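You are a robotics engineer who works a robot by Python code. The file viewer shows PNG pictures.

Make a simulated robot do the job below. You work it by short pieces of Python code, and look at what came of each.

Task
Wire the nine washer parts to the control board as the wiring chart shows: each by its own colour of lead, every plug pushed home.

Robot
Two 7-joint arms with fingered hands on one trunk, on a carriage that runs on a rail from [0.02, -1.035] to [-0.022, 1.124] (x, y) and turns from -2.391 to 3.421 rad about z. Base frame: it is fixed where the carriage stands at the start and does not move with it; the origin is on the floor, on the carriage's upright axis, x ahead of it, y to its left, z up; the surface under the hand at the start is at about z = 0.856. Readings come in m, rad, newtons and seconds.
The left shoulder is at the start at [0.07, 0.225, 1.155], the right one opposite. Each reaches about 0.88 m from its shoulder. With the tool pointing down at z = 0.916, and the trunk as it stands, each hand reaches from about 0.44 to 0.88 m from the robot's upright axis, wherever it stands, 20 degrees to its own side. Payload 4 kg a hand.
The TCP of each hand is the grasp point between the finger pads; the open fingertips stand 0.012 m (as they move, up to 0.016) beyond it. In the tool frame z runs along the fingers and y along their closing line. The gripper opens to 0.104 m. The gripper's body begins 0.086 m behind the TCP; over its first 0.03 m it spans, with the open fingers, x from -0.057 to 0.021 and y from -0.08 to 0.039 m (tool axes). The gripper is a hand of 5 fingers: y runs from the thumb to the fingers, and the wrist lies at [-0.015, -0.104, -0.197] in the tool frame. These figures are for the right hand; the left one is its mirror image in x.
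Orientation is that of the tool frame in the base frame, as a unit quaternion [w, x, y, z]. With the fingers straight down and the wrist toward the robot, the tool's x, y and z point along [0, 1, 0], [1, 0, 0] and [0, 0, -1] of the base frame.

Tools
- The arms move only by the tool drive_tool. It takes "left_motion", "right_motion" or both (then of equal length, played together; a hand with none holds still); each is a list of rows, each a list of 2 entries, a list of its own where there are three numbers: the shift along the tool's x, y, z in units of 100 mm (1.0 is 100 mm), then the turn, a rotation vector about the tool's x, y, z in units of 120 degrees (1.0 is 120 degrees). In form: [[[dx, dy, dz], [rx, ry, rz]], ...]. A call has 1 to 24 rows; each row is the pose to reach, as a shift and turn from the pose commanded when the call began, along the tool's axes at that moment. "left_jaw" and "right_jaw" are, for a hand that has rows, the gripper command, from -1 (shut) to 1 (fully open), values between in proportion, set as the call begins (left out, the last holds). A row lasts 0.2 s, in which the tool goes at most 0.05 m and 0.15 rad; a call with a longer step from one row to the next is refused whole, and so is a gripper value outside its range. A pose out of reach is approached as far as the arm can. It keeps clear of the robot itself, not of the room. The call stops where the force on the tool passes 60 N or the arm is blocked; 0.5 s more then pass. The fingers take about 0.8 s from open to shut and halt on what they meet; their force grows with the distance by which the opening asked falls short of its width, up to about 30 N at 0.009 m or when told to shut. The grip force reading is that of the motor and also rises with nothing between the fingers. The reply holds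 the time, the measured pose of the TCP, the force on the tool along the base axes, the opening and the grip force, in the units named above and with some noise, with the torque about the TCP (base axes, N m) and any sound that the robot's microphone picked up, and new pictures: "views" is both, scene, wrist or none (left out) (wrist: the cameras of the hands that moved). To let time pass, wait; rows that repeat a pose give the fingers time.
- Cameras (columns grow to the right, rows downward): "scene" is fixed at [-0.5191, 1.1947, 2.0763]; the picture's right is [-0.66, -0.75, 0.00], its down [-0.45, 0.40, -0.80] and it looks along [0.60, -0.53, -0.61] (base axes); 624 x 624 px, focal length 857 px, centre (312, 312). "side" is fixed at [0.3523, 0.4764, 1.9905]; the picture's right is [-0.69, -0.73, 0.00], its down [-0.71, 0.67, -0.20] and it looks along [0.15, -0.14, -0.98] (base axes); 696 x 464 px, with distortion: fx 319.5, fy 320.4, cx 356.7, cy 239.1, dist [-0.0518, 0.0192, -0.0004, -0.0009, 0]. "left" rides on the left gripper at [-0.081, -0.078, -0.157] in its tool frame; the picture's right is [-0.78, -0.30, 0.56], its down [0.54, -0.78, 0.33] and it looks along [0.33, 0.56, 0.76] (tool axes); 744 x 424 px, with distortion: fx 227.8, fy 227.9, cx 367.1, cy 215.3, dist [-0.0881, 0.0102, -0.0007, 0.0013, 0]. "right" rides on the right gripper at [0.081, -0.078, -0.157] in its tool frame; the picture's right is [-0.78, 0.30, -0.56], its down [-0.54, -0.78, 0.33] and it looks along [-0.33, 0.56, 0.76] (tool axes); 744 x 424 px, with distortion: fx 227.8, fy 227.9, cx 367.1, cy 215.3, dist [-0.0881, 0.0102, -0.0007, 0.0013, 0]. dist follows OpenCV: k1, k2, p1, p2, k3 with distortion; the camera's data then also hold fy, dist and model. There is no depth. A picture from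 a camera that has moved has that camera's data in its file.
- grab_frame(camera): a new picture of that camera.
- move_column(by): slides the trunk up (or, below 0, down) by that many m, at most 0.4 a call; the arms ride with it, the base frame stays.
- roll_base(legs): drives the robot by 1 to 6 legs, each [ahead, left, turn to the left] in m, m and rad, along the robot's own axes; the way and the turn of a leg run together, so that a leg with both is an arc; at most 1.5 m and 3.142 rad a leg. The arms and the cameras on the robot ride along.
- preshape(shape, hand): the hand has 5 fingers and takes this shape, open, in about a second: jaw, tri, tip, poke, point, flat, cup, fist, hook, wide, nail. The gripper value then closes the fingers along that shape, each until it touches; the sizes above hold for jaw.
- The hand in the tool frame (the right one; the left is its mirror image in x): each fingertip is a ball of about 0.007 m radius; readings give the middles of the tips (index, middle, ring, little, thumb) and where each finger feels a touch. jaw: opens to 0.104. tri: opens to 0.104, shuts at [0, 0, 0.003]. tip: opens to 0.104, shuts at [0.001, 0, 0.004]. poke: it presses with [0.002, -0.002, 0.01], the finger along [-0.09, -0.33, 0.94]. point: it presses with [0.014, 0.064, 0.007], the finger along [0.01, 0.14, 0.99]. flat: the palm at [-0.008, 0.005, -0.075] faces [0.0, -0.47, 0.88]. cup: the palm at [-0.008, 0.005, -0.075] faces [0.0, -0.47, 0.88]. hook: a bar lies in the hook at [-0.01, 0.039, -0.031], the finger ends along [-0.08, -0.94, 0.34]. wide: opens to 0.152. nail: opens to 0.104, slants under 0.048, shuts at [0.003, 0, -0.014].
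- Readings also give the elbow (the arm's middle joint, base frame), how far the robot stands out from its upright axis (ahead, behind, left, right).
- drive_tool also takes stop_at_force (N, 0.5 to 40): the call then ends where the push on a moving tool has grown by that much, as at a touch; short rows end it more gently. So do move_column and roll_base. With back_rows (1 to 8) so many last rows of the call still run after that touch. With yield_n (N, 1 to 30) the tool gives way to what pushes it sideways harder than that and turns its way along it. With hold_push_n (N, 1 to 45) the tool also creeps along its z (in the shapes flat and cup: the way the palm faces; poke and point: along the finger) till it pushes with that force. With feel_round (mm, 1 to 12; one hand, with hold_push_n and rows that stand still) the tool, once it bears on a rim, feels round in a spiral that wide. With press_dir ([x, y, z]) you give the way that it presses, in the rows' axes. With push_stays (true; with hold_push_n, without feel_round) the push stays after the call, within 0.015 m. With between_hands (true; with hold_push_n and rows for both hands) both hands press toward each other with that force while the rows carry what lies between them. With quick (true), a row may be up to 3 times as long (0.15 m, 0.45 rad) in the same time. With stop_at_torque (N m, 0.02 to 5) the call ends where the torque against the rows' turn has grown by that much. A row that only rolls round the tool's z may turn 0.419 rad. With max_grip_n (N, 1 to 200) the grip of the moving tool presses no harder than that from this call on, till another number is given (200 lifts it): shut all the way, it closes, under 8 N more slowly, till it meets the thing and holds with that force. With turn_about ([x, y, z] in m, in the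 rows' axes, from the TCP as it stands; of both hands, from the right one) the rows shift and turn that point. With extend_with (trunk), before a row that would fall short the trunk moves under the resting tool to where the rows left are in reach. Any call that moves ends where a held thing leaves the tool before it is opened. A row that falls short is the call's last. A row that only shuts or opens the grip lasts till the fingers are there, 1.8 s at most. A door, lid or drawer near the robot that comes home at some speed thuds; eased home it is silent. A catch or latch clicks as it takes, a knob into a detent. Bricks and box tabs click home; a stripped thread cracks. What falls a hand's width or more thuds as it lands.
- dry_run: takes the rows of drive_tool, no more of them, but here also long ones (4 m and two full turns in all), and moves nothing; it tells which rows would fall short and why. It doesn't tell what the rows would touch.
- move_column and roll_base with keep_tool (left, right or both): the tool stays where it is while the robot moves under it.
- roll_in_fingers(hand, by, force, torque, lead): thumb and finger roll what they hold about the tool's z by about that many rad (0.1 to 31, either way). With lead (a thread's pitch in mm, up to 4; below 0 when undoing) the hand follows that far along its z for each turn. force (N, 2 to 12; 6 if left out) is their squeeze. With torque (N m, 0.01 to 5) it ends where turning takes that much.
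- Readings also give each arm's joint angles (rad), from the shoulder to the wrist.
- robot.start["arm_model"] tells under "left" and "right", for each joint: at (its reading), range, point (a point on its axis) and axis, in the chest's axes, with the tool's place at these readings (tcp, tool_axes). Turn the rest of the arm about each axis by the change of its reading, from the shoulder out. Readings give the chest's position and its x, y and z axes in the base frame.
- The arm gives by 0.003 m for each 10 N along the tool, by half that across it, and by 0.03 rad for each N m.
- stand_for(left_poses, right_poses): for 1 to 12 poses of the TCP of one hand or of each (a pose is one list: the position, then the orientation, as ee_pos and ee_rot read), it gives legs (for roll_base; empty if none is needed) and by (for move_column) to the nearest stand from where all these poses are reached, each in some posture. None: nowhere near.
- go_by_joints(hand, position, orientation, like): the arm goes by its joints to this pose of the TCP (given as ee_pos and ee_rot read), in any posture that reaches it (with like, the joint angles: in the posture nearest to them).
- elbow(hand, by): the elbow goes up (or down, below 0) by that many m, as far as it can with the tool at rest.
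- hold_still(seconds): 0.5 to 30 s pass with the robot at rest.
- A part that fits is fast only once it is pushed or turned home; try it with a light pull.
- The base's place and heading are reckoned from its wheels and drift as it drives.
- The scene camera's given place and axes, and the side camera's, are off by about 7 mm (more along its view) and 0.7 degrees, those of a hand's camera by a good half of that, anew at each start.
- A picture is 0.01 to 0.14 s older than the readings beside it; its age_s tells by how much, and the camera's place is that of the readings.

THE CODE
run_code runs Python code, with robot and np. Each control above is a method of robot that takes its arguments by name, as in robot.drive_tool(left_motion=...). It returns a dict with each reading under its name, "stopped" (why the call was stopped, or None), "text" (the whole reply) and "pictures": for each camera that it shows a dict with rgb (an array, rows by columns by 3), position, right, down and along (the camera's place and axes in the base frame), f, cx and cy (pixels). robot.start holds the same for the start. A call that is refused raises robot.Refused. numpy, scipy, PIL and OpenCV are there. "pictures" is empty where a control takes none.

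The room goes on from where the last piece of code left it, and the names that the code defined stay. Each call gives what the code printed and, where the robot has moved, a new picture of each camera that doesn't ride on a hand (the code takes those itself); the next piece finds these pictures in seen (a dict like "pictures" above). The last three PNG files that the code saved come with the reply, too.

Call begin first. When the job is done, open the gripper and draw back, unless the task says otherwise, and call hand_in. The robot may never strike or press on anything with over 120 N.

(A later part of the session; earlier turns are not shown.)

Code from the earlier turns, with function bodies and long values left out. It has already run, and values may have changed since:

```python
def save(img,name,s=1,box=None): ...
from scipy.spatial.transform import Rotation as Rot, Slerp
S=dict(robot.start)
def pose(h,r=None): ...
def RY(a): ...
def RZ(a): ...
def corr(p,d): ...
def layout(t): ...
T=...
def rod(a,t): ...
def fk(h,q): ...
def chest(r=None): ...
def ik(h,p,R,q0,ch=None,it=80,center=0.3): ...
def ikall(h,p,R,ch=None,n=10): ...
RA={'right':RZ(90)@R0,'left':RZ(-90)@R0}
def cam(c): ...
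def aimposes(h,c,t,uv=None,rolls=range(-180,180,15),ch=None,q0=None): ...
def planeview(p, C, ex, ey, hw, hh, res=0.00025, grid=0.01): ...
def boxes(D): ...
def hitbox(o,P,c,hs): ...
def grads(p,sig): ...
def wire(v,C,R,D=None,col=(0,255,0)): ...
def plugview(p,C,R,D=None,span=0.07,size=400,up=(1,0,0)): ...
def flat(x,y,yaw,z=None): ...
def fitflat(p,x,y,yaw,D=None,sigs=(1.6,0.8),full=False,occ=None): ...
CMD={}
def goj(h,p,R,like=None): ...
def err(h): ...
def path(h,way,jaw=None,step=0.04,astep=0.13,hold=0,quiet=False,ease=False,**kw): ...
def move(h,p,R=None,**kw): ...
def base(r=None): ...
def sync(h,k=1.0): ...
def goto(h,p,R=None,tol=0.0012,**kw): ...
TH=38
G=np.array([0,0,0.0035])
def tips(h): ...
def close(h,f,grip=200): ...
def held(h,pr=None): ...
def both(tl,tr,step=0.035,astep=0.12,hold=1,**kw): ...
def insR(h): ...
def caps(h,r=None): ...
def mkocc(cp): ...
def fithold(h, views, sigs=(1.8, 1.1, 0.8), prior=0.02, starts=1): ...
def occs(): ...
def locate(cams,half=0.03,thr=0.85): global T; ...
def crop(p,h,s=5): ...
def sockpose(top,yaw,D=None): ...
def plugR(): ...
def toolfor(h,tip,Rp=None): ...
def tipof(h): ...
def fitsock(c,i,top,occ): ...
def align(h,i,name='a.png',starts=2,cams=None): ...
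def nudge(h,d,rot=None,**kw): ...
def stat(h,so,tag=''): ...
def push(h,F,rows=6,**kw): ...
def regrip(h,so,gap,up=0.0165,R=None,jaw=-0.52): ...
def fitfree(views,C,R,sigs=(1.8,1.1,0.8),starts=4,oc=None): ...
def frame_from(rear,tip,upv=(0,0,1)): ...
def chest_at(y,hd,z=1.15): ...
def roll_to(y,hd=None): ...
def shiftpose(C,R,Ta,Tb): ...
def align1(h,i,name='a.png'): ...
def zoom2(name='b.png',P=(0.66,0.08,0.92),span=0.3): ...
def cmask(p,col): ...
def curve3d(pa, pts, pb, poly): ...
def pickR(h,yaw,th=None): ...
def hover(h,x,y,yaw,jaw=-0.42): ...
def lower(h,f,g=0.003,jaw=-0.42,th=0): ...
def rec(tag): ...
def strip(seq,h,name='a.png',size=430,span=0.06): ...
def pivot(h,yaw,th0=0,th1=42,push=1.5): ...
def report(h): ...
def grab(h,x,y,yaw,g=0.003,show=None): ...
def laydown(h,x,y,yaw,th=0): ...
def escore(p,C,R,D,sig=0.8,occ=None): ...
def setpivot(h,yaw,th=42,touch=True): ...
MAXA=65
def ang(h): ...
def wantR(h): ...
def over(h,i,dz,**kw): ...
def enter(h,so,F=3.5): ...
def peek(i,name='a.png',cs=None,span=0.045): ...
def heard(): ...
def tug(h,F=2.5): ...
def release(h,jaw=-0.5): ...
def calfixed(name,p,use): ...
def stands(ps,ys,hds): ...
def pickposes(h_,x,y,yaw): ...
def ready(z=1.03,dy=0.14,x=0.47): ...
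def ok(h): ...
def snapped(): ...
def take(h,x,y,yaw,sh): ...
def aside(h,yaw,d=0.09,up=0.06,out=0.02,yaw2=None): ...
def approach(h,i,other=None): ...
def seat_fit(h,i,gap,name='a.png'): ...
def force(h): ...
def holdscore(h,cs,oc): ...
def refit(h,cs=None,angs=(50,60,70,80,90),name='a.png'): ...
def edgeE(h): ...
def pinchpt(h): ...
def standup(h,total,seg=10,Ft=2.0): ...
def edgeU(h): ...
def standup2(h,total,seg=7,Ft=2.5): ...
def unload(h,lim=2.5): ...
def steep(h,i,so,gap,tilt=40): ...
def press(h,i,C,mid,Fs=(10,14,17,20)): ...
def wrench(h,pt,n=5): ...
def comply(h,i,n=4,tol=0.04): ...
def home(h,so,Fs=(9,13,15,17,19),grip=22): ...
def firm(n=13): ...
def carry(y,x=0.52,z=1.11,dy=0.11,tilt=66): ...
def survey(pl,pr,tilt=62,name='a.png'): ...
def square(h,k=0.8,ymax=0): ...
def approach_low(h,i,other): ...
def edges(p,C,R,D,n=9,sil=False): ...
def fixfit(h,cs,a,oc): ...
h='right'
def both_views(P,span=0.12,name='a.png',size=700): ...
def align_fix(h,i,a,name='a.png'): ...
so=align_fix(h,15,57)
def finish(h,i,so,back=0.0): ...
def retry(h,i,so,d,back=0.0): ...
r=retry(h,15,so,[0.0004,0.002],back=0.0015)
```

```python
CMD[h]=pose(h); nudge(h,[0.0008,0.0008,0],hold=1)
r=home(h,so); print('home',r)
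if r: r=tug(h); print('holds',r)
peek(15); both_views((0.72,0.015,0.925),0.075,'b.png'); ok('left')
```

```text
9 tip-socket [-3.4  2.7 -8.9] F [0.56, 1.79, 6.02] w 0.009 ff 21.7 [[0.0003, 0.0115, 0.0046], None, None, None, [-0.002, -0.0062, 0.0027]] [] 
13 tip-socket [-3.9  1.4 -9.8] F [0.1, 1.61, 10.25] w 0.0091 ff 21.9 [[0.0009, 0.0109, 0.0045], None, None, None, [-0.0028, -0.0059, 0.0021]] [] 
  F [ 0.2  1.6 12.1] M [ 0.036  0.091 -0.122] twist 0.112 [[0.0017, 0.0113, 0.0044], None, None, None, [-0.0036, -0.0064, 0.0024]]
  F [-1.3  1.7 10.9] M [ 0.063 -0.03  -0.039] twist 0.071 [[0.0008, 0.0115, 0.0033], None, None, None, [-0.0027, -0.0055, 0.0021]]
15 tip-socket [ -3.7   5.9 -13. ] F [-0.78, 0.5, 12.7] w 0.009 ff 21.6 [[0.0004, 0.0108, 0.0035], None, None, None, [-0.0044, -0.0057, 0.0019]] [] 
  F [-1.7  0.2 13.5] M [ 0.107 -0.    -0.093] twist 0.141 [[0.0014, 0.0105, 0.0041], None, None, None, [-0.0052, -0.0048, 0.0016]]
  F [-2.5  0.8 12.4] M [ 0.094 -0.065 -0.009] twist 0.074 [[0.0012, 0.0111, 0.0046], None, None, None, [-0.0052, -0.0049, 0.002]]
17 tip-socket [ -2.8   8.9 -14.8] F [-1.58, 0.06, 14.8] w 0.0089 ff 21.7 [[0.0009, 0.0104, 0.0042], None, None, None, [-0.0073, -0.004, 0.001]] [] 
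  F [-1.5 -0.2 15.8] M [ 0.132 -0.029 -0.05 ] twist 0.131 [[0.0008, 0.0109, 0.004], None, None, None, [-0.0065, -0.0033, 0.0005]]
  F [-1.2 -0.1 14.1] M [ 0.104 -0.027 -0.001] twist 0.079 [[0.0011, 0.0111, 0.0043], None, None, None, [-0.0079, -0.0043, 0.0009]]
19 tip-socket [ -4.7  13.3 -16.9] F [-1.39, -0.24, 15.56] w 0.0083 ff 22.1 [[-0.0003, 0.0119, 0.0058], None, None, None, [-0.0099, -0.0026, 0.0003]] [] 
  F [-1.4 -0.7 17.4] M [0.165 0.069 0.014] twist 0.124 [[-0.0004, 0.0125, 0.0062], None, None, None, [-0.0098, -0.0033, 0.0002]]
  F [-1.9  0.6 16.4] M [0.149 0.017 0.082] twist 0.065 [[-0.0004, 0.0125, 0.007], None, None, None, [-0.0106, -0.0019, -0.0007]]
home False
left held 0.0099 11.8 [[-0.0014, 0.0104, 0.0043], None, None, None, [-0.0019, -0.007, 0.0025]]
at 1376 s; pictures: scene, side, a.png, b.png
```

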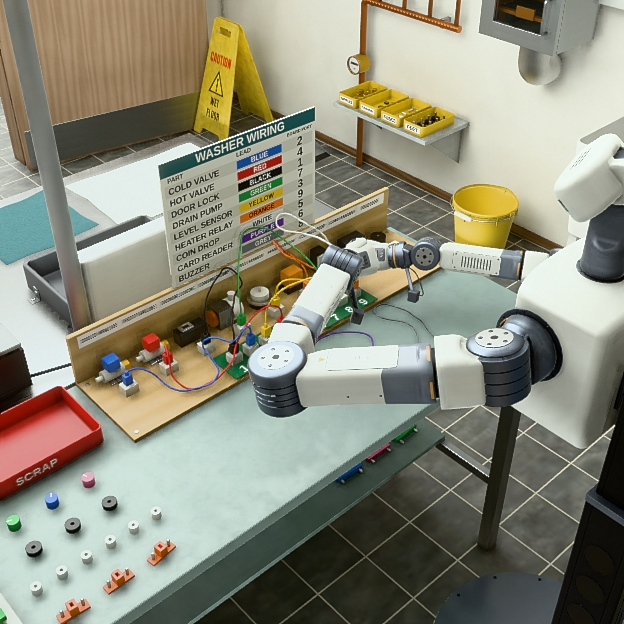

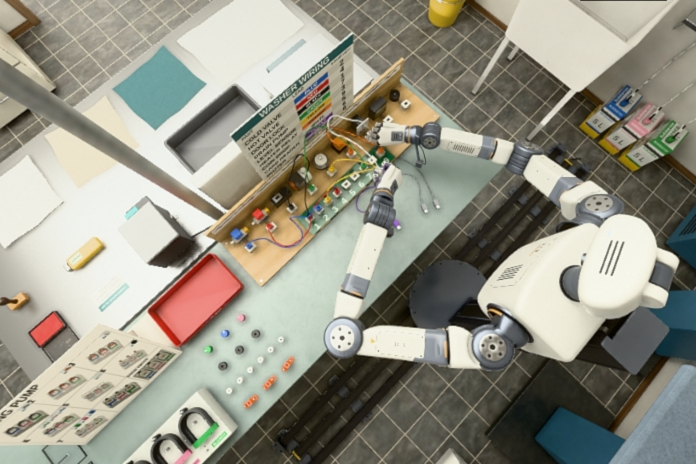

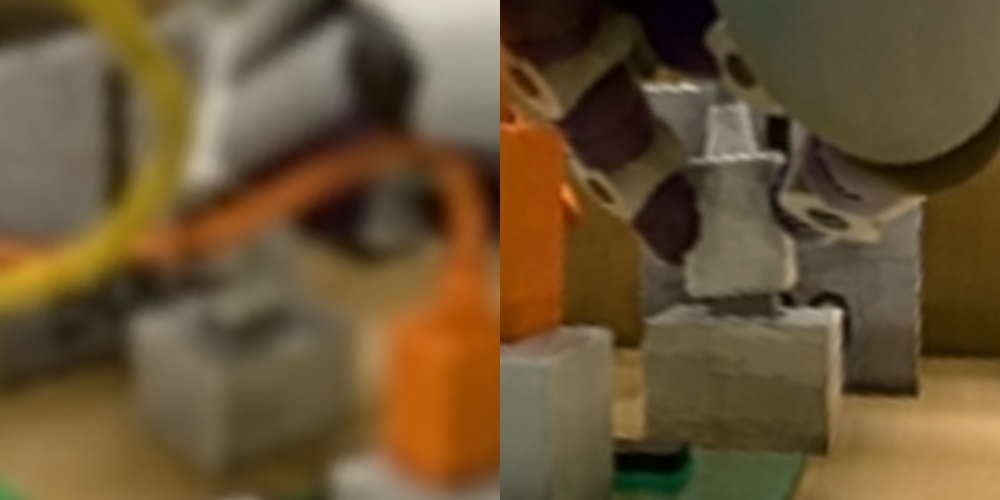

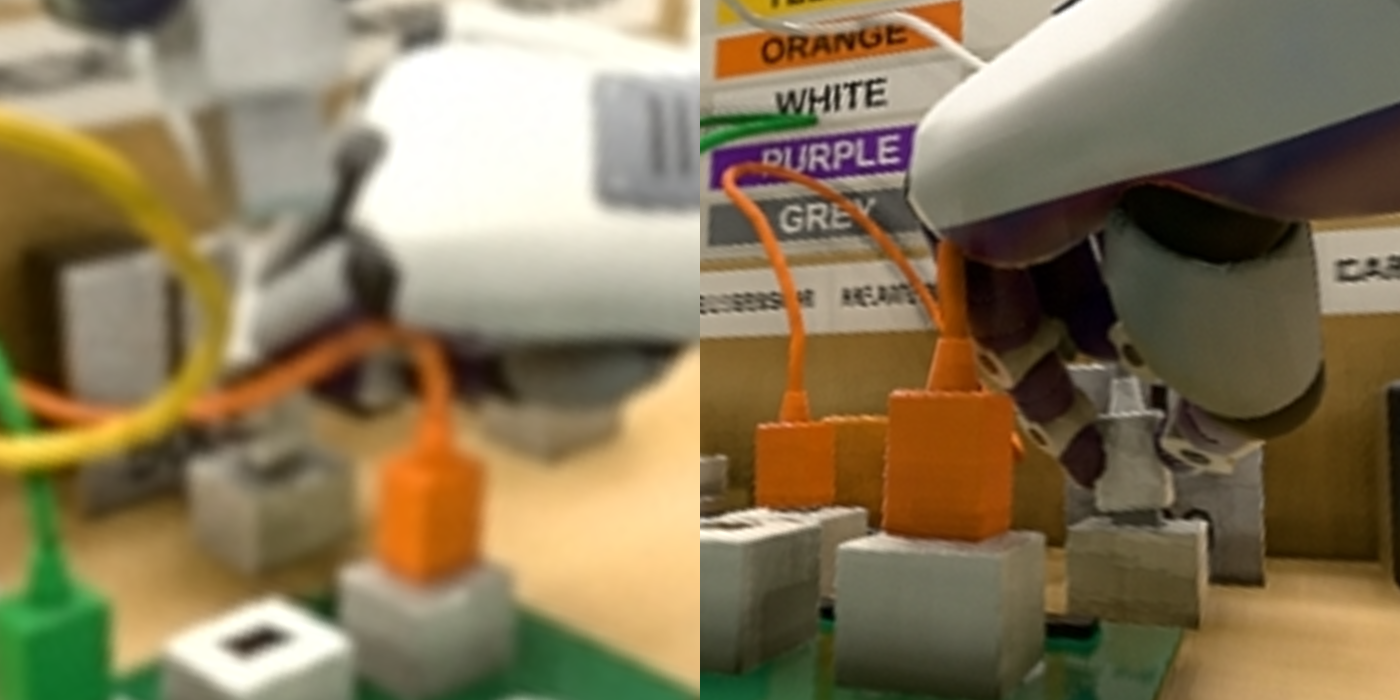

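```python
unload(h,4); print(force(h),S[h+'_touch'])
move(h,CMD[h][0],jaw=-0.4,hold=3,quiet=True); sync(h)
Rn=RZ(np.degrees(T[3]))@RY(-38)@RA[h]; p=so+[0,0,0.004+0.018]-Rn@(G+[0,-0.001,0])
goto(h,p,Rn,step=0.004,astep=0.06,stop_at_force=5); move(h,CMD[h][0],jaw=-0.5,hold=2,quiet=True)
C,mid=seat_fit(h,15,0.004); both_views((0.72,0.015,0.925),0.075,'b.png'); ok('left')
```

```text
[-0.98  0.85  3.2 ] [[-0.001, 0.0118, 0.0076], None, None, None, [-0.0108, -0.0024, 0.0002]]
right moved mm [-2.5  0.6  0.3] deg [ 2.5  7.2 -0.2] score 2.71
plug-layout [-0.3 -0.6 18.4] fingers-plug [-1.6  0.9  3. ] rot [ 0.4 -7.2 -2.5]
left held 0.0132 11.8 [[-0.0015, 0.0102, 0.0021], None, None, None, [-0.0026, -0.0081, 0.0027]]
at 1387 s; pictures: scene, side, a.png, b.png
```

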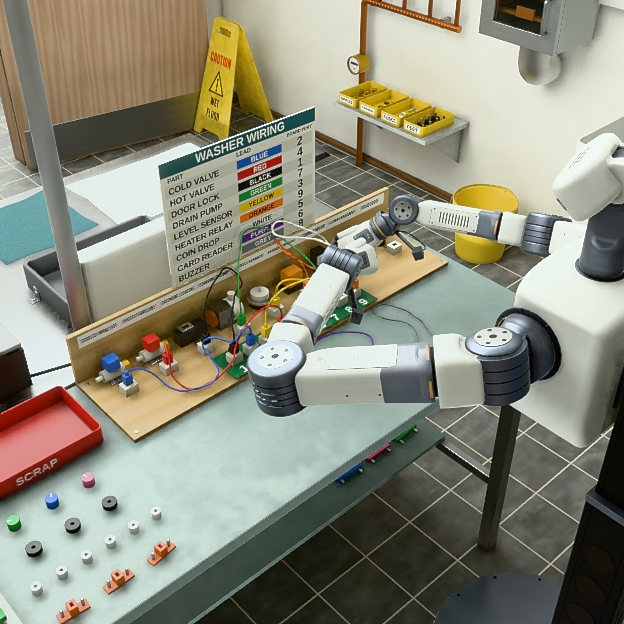

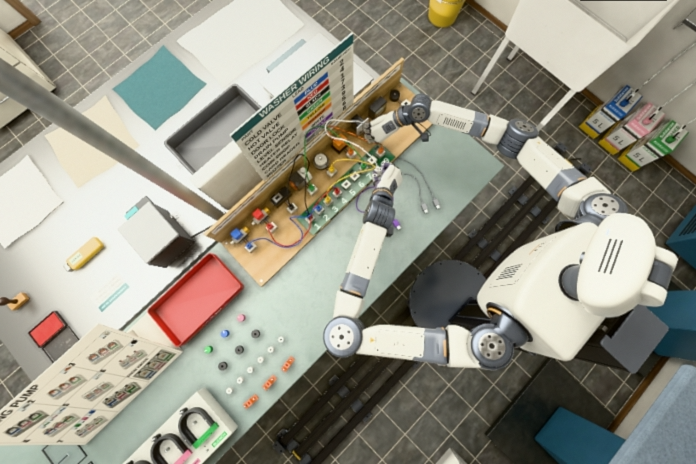

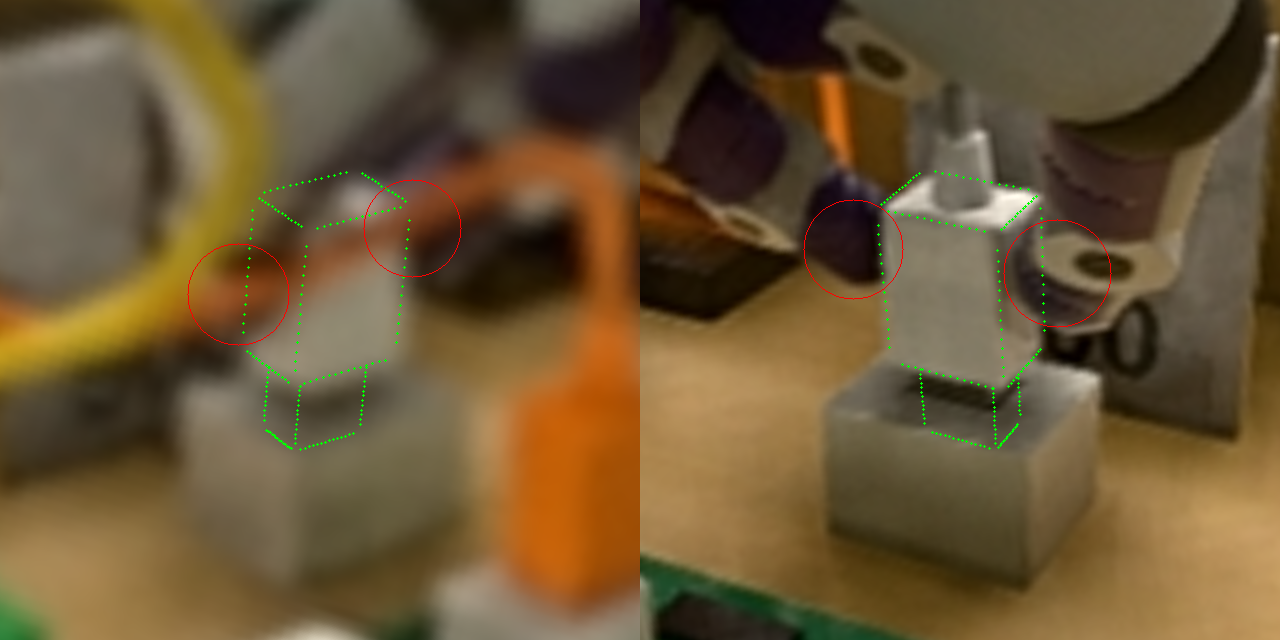

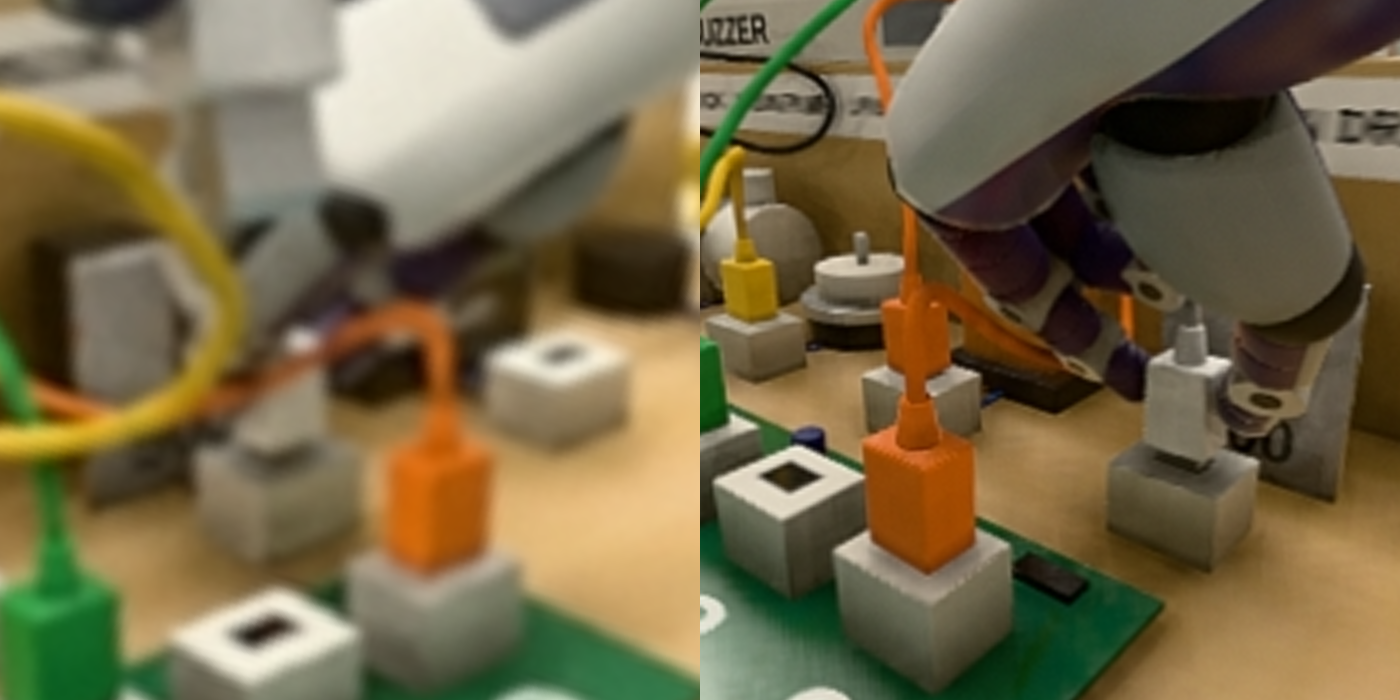

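```python
h='right'; print(pose(h)[0],CMD[h][0],S[h+'_gripper_width'],C,mid); ok('left')
TW=[0.0]
def comply(h,i,n=4,tol=0.04,cap=9):
    pt=layout(T)[i]+[-0.001,0,-0.004]
    for k in range(n):
        F,M=wrench(h,pt,3)
        if snapped(): return True
        CMD[h]=pose(h); p,R=CMD[h]; z=R[:,2]; mz=M@z
        print('  F',F.round(1),'M',M.round(3),'twist',round(mz,3),'so far',round(TW[0],1),S.get(h+'_touch'))
        a=np.clip(TW[0]+np.clip(mz*35,-4,4),-cap,cap)-TW[0]
        # steer sideways so that the moment about the hole fades
        e=np.array([F[0]+0.5*M[1]/0.025,F[1]-0.5*M[0]/0.025])
        if abs(mz)<tol and np.linalg.norm(e)<1.5: break
        TW[0]+=a; Q=Rot.from_rotvec(z*np.radians(a)).as_matrix(); g=p+R@G
        d=np.clip(e*0.0004,-0.0012,0.0012)
        move(h,g+Q@(p-g)+[d[0],d[1],0],Q@R,astep=0.05,hold=1,quiet=True)
        if snapped(): return True
    return False
def home(h,so,Fs=(9,13,15,17,19),grip=22):
    i=int(np.argmin(np.linalg.norm(layout(T)[:,:2]-np.array(so)[:2],axis=1))); TW[0]=0.0
    move(h,CMD[h][0],jaw=-1,hold=1,max_grip_n=grip,quiet=True)
    r=snapped()
    for F in Fs:
        if r: break
        push(h,F,rows=5); stat(h,so,F); r=snapped()
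        if r: break
        if S['stopped']: return False
        t=S.get(h+'_touch')
        if t and t[0] and t[4] and abs(t[4][0]-t[0][0])>0.0065: print('thumb gives way'); return False
        if F>10: r=comply(h,i,n=2)
    if r: push(h,13,rows=4); stat(h,so,'seat')
    return r
d=C-mid
nudge(h,[0.001,0.7*d[1],0.0025],hold=2)
move(h,CMD[h][0],jaw=-1,hold=3,max_grip_n=8,quiet=True); r=False
if ok(h):
    r=home(h,np.array([C[0],C[1],layout(T)[15][2]]),Fs=(10,14,16,18),grip=26); print('home',r)
    if r: r=tug(h); print('holds',r)
peek(15); both_views((0.72,0.015,0.925),0.075,'b.png'); ok('left')
```

```text
[0.7579 0.0029 0.9077] [0.7582 0.0037 0.9076] 0.0189 [0.7607 0.0027 0.9019] [0.7591 0.0036 0.905 ]
left held 0.0132 11.8 [[-0.0015, 0.0102, 0.0021], None, None, None, [-0.0026, -0.0081, 0.0027]]
right held 0.0161 8.5 [[0.0011, 0.0107, 0.0036], None, None, None, [0.0007, -0.0076, 0.0019]]
10 tip-socket [ 4.1  1.  -6.5] F [-0.8, 0.01, 6.08] w 0.0128 ff 25.8 [[-0.0001, 0.0116, 0.004], None, None, None, [-0.0018, -0.0073, 0.0023]] [] 
14 tip-socket [ 4.5  1.1 -6.4] F [-1.22, -0.02, 11.95] w 0.0128 ff 26.0 [[0.0, 0.0114, 0.0037], None, None, None, [-0.0018, -0.0076, 0.002]] [] 
  F [-1.  -0.2 13.8] M [ 0.067 -0.016 -0.062] twist 0.091 so far 0.0 [[0.0002, 0.0106, 0.0036], None, None, None, [-0.0018, -0.0072, 0.0016]]
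seat tip-socket [  3.5   1.4 -10.9] F [-0.94, 0.31, 11.52] w 0.0126 ff 26.2 [[0.0004, 0.0111, 0.0036], None, None, None, [-0.0028, -0.0067, 0.0019]] [] 
home True
tug: force -3.14 rose mm 0.5 [] steps 5
holds True
left held 0.0129 12.1 [[-0.0019, 0.0098, 0.0033], None, None, None, [-0.0023, -0.0083, 0.0027]]
at 1400 s; pictures: scene, side, a.png, b.png
```

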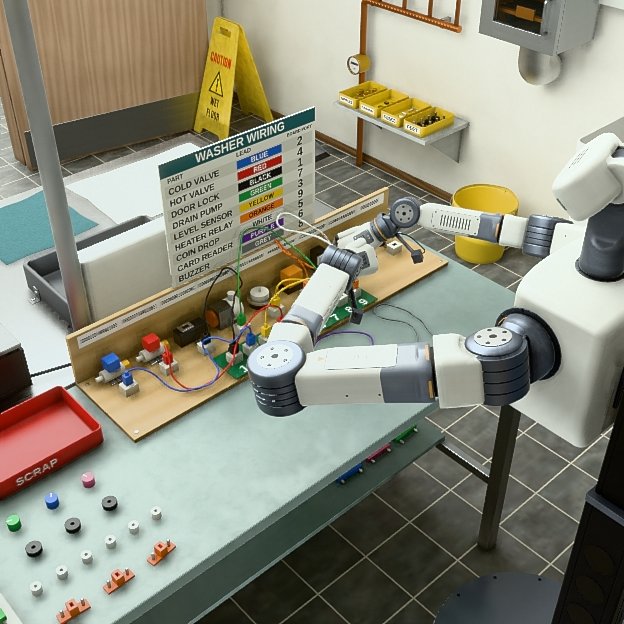

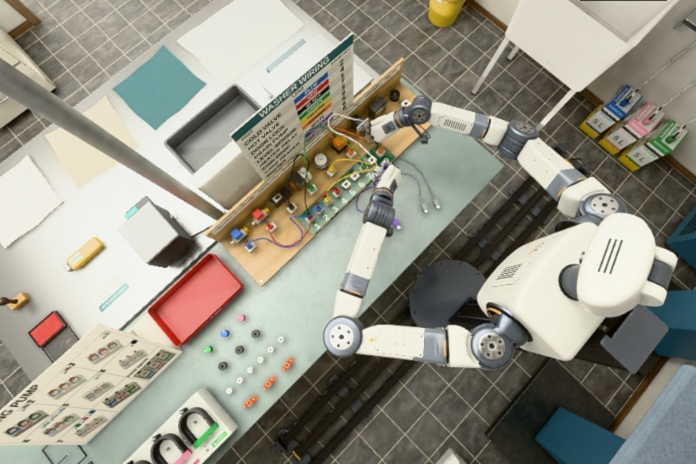

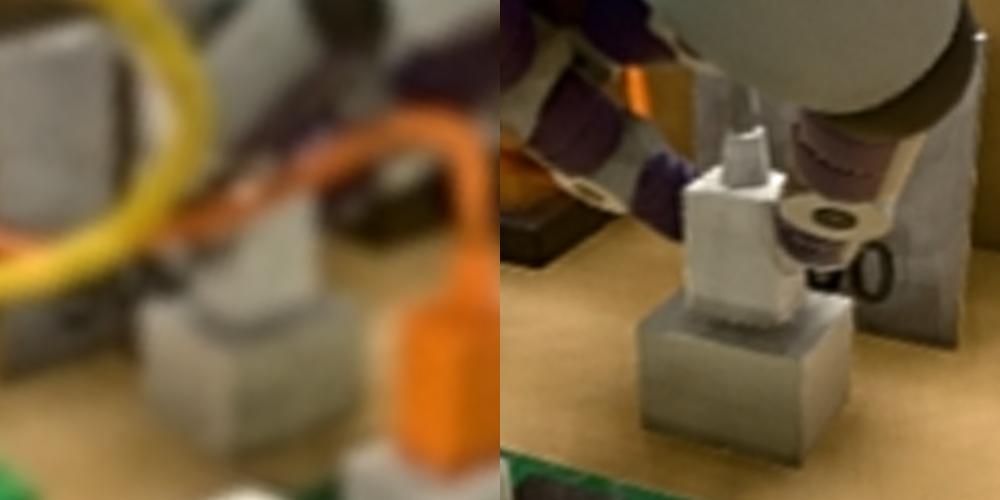

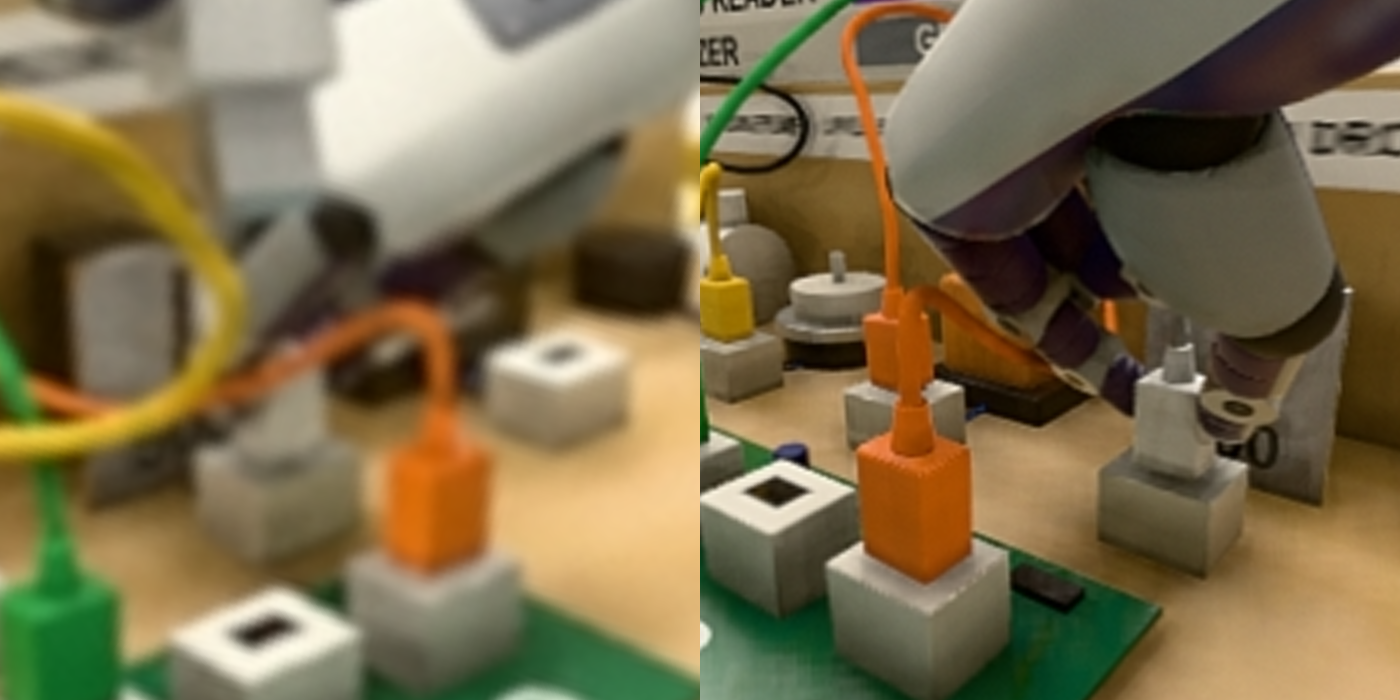

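```python
import inspect
h='right'
move(h,CMD[h][0],jaw=-0.5,hold=2,quiet=True,max_grip_n=6); sync(h)
print(force(h))
move(h,CMD[h][0]+[-0.015,-0.002,0.02],step=0.008,quiet=True,stop_at_force=6); print(S['stopped'],force(h))
move(h,CMD[h][0]+[-0.03,-0.005,0.035],step=0.012,quiet=True,stop_at_force=6); print(S['stopped'],force(h))
cs=[cam('left'),cam('right')]
peek(15,'a.png',cs); peek(8,'b.png',cs,span=0.07)
save(np.vstack([cs[0]['rgb'],cs[1]['rgb']]),'c.png')
```

```text
[ 0.13  0.19 -0.14]
None [ 0.2  0.  -0.4]
None [-0.3 -0.1  0.3]
at 1405 s; pictures: scene, side, a.png, b.png, c.png
```

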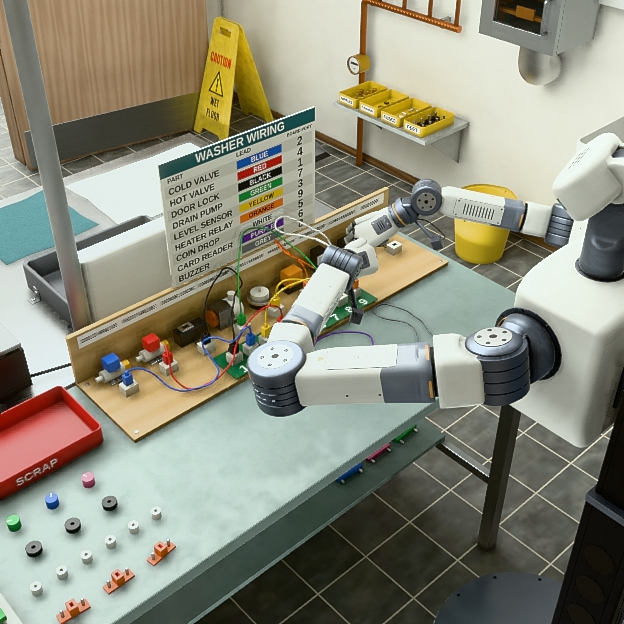

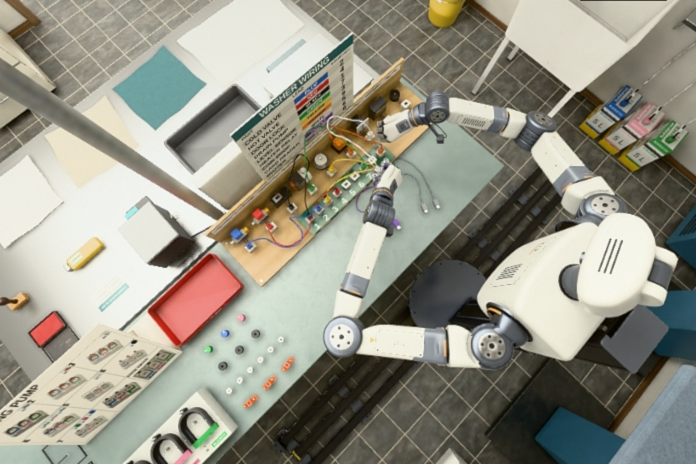

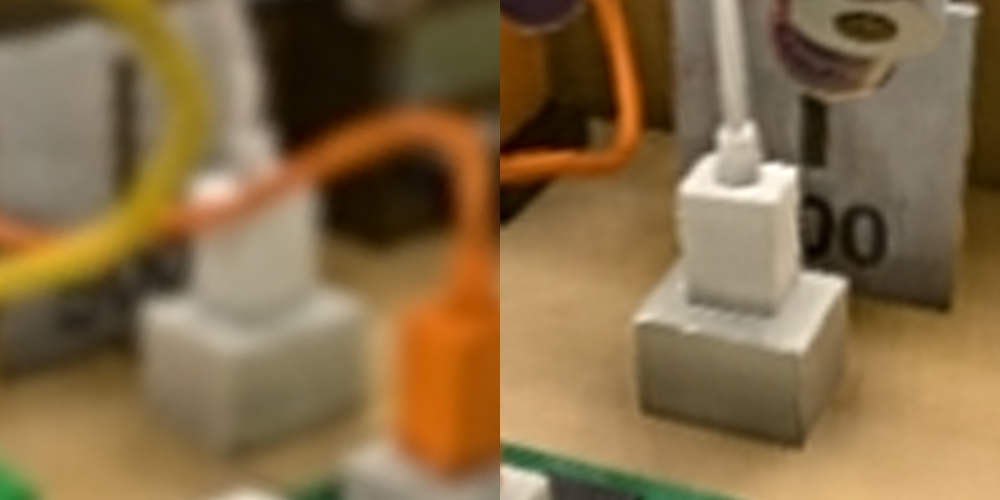

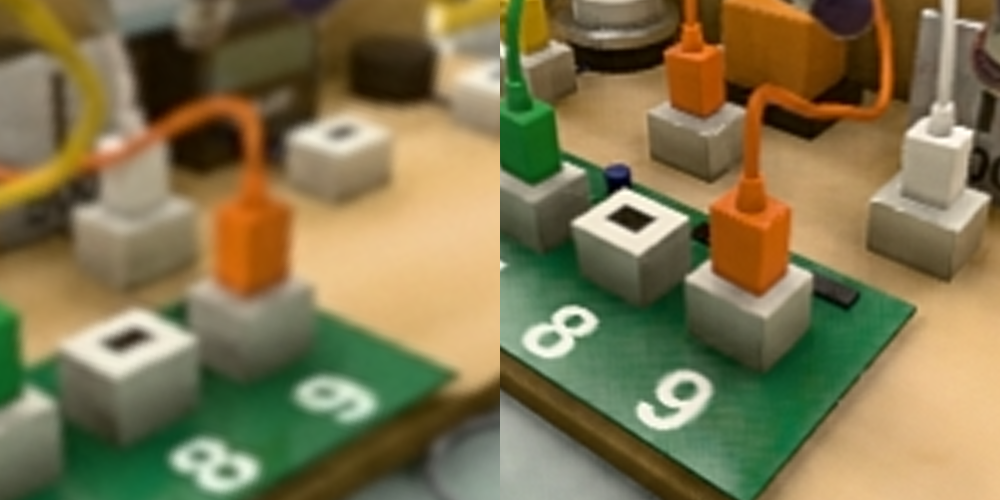

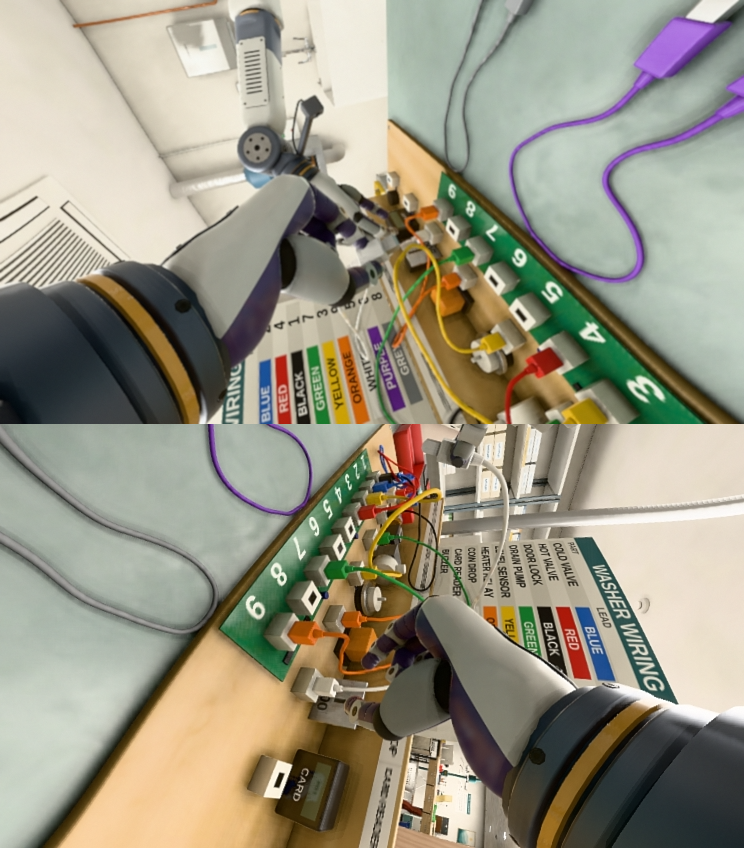

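```python
h='right'
move(h,CMD[h][0]+[-0.08,0.0,0.035],step=0.015,quiet=True,stop_at_force=6); print(S['stopped'],force(h),pose(h)[0])
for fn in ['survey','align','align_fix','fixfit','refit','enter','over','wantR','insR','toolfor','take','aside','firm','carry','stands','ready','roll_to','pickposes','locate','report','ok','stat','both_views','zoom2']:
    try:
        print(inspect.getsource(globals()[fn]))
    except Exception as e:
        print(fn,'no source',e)
```

```text
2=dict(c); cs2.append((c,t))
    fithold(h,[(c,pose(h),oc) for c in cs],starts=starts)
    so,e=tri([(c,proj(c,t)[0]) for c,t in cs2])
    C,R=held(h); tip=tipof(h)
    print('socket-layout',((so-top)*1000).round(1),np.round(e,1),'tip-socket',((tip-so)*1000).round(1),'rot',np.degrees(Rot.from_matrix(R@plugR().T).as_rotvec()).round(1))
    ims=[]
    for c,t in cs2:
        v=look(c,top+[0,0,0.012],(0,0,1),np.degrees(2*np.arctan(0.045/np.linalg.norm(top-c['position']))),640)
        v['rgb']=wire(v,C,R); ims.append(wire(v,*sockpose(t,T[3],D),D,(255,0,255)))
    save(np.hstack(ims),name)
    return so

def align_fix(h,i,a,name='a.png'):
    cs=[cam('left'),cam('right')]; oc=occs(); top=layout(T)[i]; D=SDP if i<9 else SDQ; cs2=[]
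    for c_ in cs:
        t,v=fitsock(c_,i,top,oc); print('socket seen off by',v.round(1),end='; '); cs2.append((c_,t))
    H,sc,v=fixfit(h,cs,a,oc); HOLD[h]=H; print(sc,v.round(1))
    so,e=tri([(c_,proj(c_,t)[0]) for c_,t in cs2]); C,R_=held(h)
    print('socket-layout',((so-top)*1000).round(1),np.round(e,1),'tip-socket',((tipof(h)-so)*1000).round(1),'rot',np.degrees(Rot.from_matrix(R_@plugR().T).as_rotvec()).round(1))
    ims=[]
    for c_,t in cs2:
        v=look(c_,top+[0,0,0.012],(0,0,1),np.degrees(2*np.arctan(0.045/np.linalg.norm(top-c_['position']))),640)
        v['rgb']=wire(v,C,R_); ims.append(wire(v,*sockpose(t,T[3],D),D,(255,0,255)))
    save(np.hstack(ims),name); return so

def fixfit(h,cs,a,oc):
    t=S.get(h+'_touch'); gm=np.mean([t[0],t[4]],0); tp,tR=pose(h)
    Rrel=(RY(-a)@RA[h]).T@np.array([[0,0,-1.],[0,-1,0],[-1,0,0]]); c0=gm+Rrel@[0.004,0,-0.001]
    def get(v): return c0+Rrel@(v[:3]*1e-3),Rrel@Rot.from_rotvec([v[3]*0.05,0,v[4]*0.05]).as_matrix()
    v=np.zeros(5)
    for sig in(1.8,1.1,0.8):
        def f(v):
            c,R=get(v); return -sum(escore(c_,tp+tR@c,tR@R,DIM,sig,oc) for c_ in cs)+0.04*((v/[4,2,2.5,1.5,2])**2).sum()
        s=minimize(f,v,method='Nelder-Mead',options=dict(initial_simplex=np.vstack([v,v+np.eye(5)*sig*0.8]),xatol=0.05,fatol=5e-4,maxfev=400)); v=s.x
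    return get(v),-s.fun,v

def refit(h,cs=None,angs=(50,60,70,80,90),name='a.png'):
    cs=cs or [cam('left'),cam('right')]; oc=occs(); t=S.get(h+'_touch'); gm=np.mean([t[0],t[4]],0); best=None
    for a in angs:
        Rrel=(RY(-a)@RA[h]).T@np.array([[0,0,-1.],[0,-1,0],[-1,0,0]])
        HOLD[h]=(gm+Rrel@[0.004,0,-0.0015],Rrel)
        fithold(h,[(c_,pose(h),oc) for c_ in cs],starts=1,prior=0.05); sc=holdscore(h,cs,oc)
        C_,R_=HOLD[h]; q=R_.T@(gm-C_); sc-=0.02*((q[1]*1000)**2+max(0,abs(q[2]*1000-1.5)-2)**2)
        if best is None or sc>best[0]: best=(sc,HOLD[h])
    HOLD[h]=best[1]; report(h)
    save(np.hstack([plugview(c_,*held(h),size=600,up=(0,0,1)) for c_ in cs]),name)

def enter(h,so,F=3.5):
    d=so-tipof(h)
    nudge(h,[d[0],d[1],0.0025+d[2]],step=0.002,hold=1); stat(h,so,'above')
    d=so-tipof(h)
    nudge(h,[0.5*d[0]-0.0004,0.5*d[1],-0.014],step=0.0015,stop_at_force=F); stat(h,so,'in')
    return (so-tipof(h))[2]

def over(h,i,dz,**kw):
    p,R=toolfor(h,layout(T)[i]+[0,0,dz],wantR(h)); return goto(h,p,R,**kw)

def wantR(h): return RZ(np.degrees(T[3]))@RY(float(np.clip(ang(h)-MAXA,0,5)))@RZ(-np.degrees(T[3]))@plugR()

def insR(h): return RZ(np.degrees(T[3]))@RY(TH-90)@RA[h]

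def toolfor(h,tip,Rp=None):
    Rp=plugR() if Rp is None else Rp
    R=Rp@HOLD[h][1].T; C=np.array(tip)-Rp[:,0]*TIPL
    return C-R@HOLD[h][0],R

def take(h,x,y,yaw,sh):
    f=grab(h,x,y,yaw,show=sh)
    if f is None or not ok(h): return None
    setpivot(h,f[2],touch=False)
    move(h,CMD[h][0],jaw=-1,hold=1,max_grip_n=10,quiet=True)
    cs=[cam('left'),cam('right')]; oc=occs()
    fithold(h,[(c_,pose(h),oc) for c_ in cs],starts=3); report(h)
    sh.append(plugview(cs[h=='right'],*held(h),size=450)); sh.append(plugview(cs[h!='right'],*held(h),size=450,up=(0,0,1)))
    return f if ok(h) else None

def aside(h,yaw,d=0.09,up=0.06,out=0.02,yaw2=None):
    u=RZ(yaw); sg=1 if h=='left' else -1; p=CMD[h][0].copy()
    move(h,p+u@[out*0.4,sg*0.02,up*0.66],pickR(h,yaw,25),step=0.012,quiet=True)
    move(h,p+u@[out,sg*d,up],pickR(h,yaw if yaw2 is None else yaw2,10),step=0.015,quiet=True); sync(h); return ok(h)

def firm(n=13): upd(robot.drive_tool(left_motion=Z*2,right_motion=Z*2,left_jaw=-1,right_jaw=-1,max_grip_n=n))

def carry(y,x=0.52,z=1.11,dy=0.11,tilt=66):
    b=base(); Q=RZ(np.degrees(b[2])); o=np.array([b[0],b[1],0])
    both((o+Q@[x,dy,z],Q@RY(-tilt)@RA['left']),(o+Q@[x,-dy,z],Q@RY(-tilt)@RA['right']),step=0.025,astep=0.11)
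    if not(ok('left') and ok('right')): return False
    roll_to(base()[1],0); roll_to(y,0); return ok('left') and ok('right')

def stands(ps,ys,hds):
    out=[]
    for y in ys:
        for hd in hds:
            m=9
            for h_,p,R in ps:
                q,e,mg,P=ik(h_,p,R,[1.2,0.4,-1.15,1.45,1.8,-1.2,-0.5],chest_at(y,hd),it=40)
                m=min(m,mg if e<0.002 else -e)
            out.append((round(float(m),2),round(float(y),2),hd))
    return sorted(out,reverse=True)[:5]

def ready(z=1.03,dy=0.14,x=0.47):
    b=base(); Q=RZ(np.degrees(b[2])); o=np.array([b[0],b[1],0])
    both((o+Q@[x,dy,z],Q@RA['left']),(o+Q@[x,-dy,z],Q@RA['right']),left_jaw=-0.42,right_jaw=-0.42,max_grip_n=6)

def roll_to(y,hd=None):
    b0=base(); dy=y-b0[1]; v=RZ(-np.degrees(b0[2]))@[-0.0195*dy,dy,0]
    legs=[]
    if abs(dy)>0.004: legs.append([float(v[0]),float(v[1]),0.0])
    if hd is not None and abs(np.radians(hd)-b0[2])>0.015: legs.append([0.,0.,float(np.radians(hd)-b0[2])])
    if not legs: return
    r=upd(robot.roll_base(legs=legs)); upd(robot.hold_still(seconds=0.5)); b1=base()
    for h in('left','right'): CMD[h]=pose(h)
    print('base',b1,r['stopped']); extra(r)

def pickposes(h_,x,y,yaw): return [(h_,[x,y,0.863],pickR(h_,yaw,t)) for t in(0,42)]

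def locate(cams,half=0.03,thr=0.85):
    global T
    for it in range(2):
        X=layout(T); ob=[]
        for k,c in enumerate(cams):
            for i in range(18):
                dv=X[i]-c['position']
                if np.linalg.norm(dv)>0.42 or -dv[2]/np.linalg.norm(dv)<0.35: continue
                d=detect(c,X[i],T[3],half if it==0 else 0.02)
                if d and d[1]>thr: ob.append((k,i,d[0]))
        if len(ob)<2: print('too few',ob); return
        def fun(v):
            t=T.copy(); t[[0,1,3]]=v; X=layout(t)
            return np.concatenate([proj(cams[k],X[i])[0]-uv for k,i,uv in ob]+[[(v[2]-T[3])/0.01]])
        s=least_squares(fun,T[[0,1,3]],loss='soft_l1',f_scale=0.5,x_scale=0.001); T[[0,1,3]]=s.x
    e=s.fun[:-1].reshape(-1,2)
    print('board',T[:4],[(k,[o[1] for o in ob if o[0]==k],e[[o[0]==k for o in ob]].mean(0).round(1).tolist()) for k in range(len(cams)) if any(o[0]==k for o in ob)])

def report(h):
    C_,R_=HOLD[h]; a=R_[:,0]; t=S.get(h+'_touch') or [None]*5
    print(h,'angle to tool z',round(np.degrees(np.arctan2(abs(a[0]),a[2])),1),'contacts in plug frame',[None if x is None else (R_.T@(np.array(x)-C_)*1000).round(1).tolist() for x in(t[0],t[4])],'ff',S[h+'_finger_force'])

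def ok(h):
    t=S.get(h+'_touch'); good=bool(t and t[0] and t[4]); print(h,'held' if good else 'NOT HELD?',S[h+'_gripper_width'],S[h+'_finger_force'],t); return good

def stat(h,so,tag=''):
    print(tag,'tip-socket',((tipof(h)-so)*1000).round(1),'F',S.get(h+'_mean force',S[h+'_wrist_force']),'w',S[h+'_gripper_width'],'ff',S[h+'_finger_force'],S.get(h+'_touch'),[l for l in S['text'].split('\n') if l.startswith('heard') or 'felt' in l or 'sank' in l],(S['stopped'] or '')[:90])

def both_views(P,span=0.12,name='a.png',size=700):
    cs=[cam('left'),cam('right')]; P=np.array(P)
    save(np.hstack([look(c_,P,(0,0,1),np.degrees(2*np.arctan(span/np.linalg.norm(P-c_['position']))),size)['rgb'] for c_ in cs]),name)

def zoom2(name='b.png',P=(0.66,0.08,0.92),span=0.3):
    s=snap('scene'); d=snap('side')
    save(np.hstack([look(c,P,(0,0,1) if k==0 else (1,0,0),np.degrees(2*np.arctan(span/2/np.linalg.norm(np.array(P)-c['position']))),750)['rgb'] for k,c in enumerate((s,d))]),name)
at 1409 s; pictures: scene, side
```

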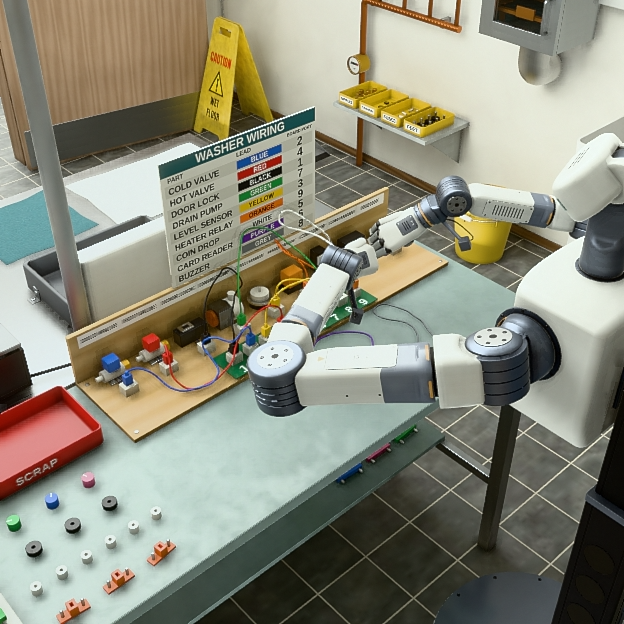

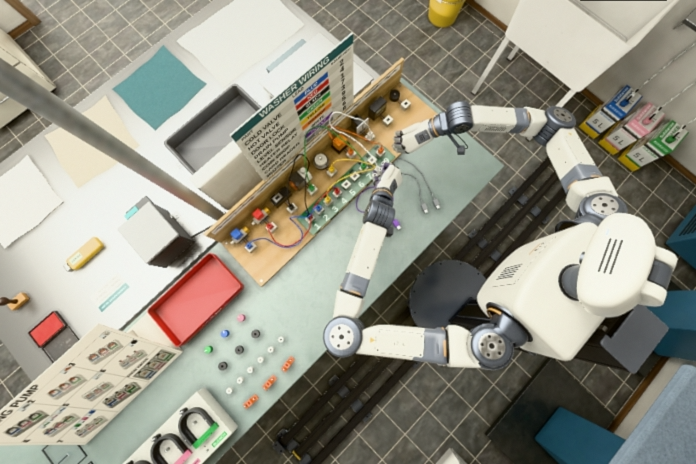

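```python
print(pose('right')[0],pose('left')[0],TH,MAXA,T)
both((np.array([0.575,0.175,1.02]),RZ(-4)@RY(-56)@RA['left']),(np.array([0.57,0.03,1.01]),insR('right')),step=0.015,astep=0.07,stop_at_force=6)
ok('left')
refit('left',angs=(54,60,66,72))
both_views((0.65,0.17,0.96),span=0.16,name='b.png')
```

```text
[ 0.6349 -0.0044  0.9965] [0.6    0.1357 1.0352] 38 65 [ 0.6821  0.2024  0.8894  0.0182  0.0451  0.0753 -0.0001 -0.0059  0.1002]
left t 1412.7 pos [0.5746, 0.1741, 1.0193] F [-0.7, 0.3, -1.0] M [0.01, -0.02, 0.01] w 0.012 ff 12.2 stop None
right t 1412.7 pos [0.5688, 0.0299, 1.0106] F [0.6, -0.3, -0.3] M [-0.02, -0.01, 0.02] w 0.0276 ff 0.1 stop None
   > left_touch: [[-0.0005, 0.0096, 0.0032], -, -, -, [-0.0015, -0.0089, 0.0029]]
left held 0.012 12.2 [[-0.0005, 0.0096, 0.0032], None, None, None, [-0.0015, -0.0089, 0.0029]]
left moved mm [0.9 0.5 2.7] deg [  0.9 -15.6   2. ] score 2.03
left moved mm [-0.3  0.1  2.2] deg [-1.  -9.2  1.7] score 2.24
left moved mm [ 0.4 -0.2  0.2] deg [  0.  -15.1   5. ] score 2.57
left moved mm [0.1 0.2 0.3] deg [ 0.8 -7.5  4.2] score 2.55
left angle to tool z 81.2 contacts in plug frame [[-3.5, 9.8, 2.1], [-4.2, -8.7, 2.7]] ff 12.2
at 1413 s; pictures: scene, side, a.png, b.png
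```

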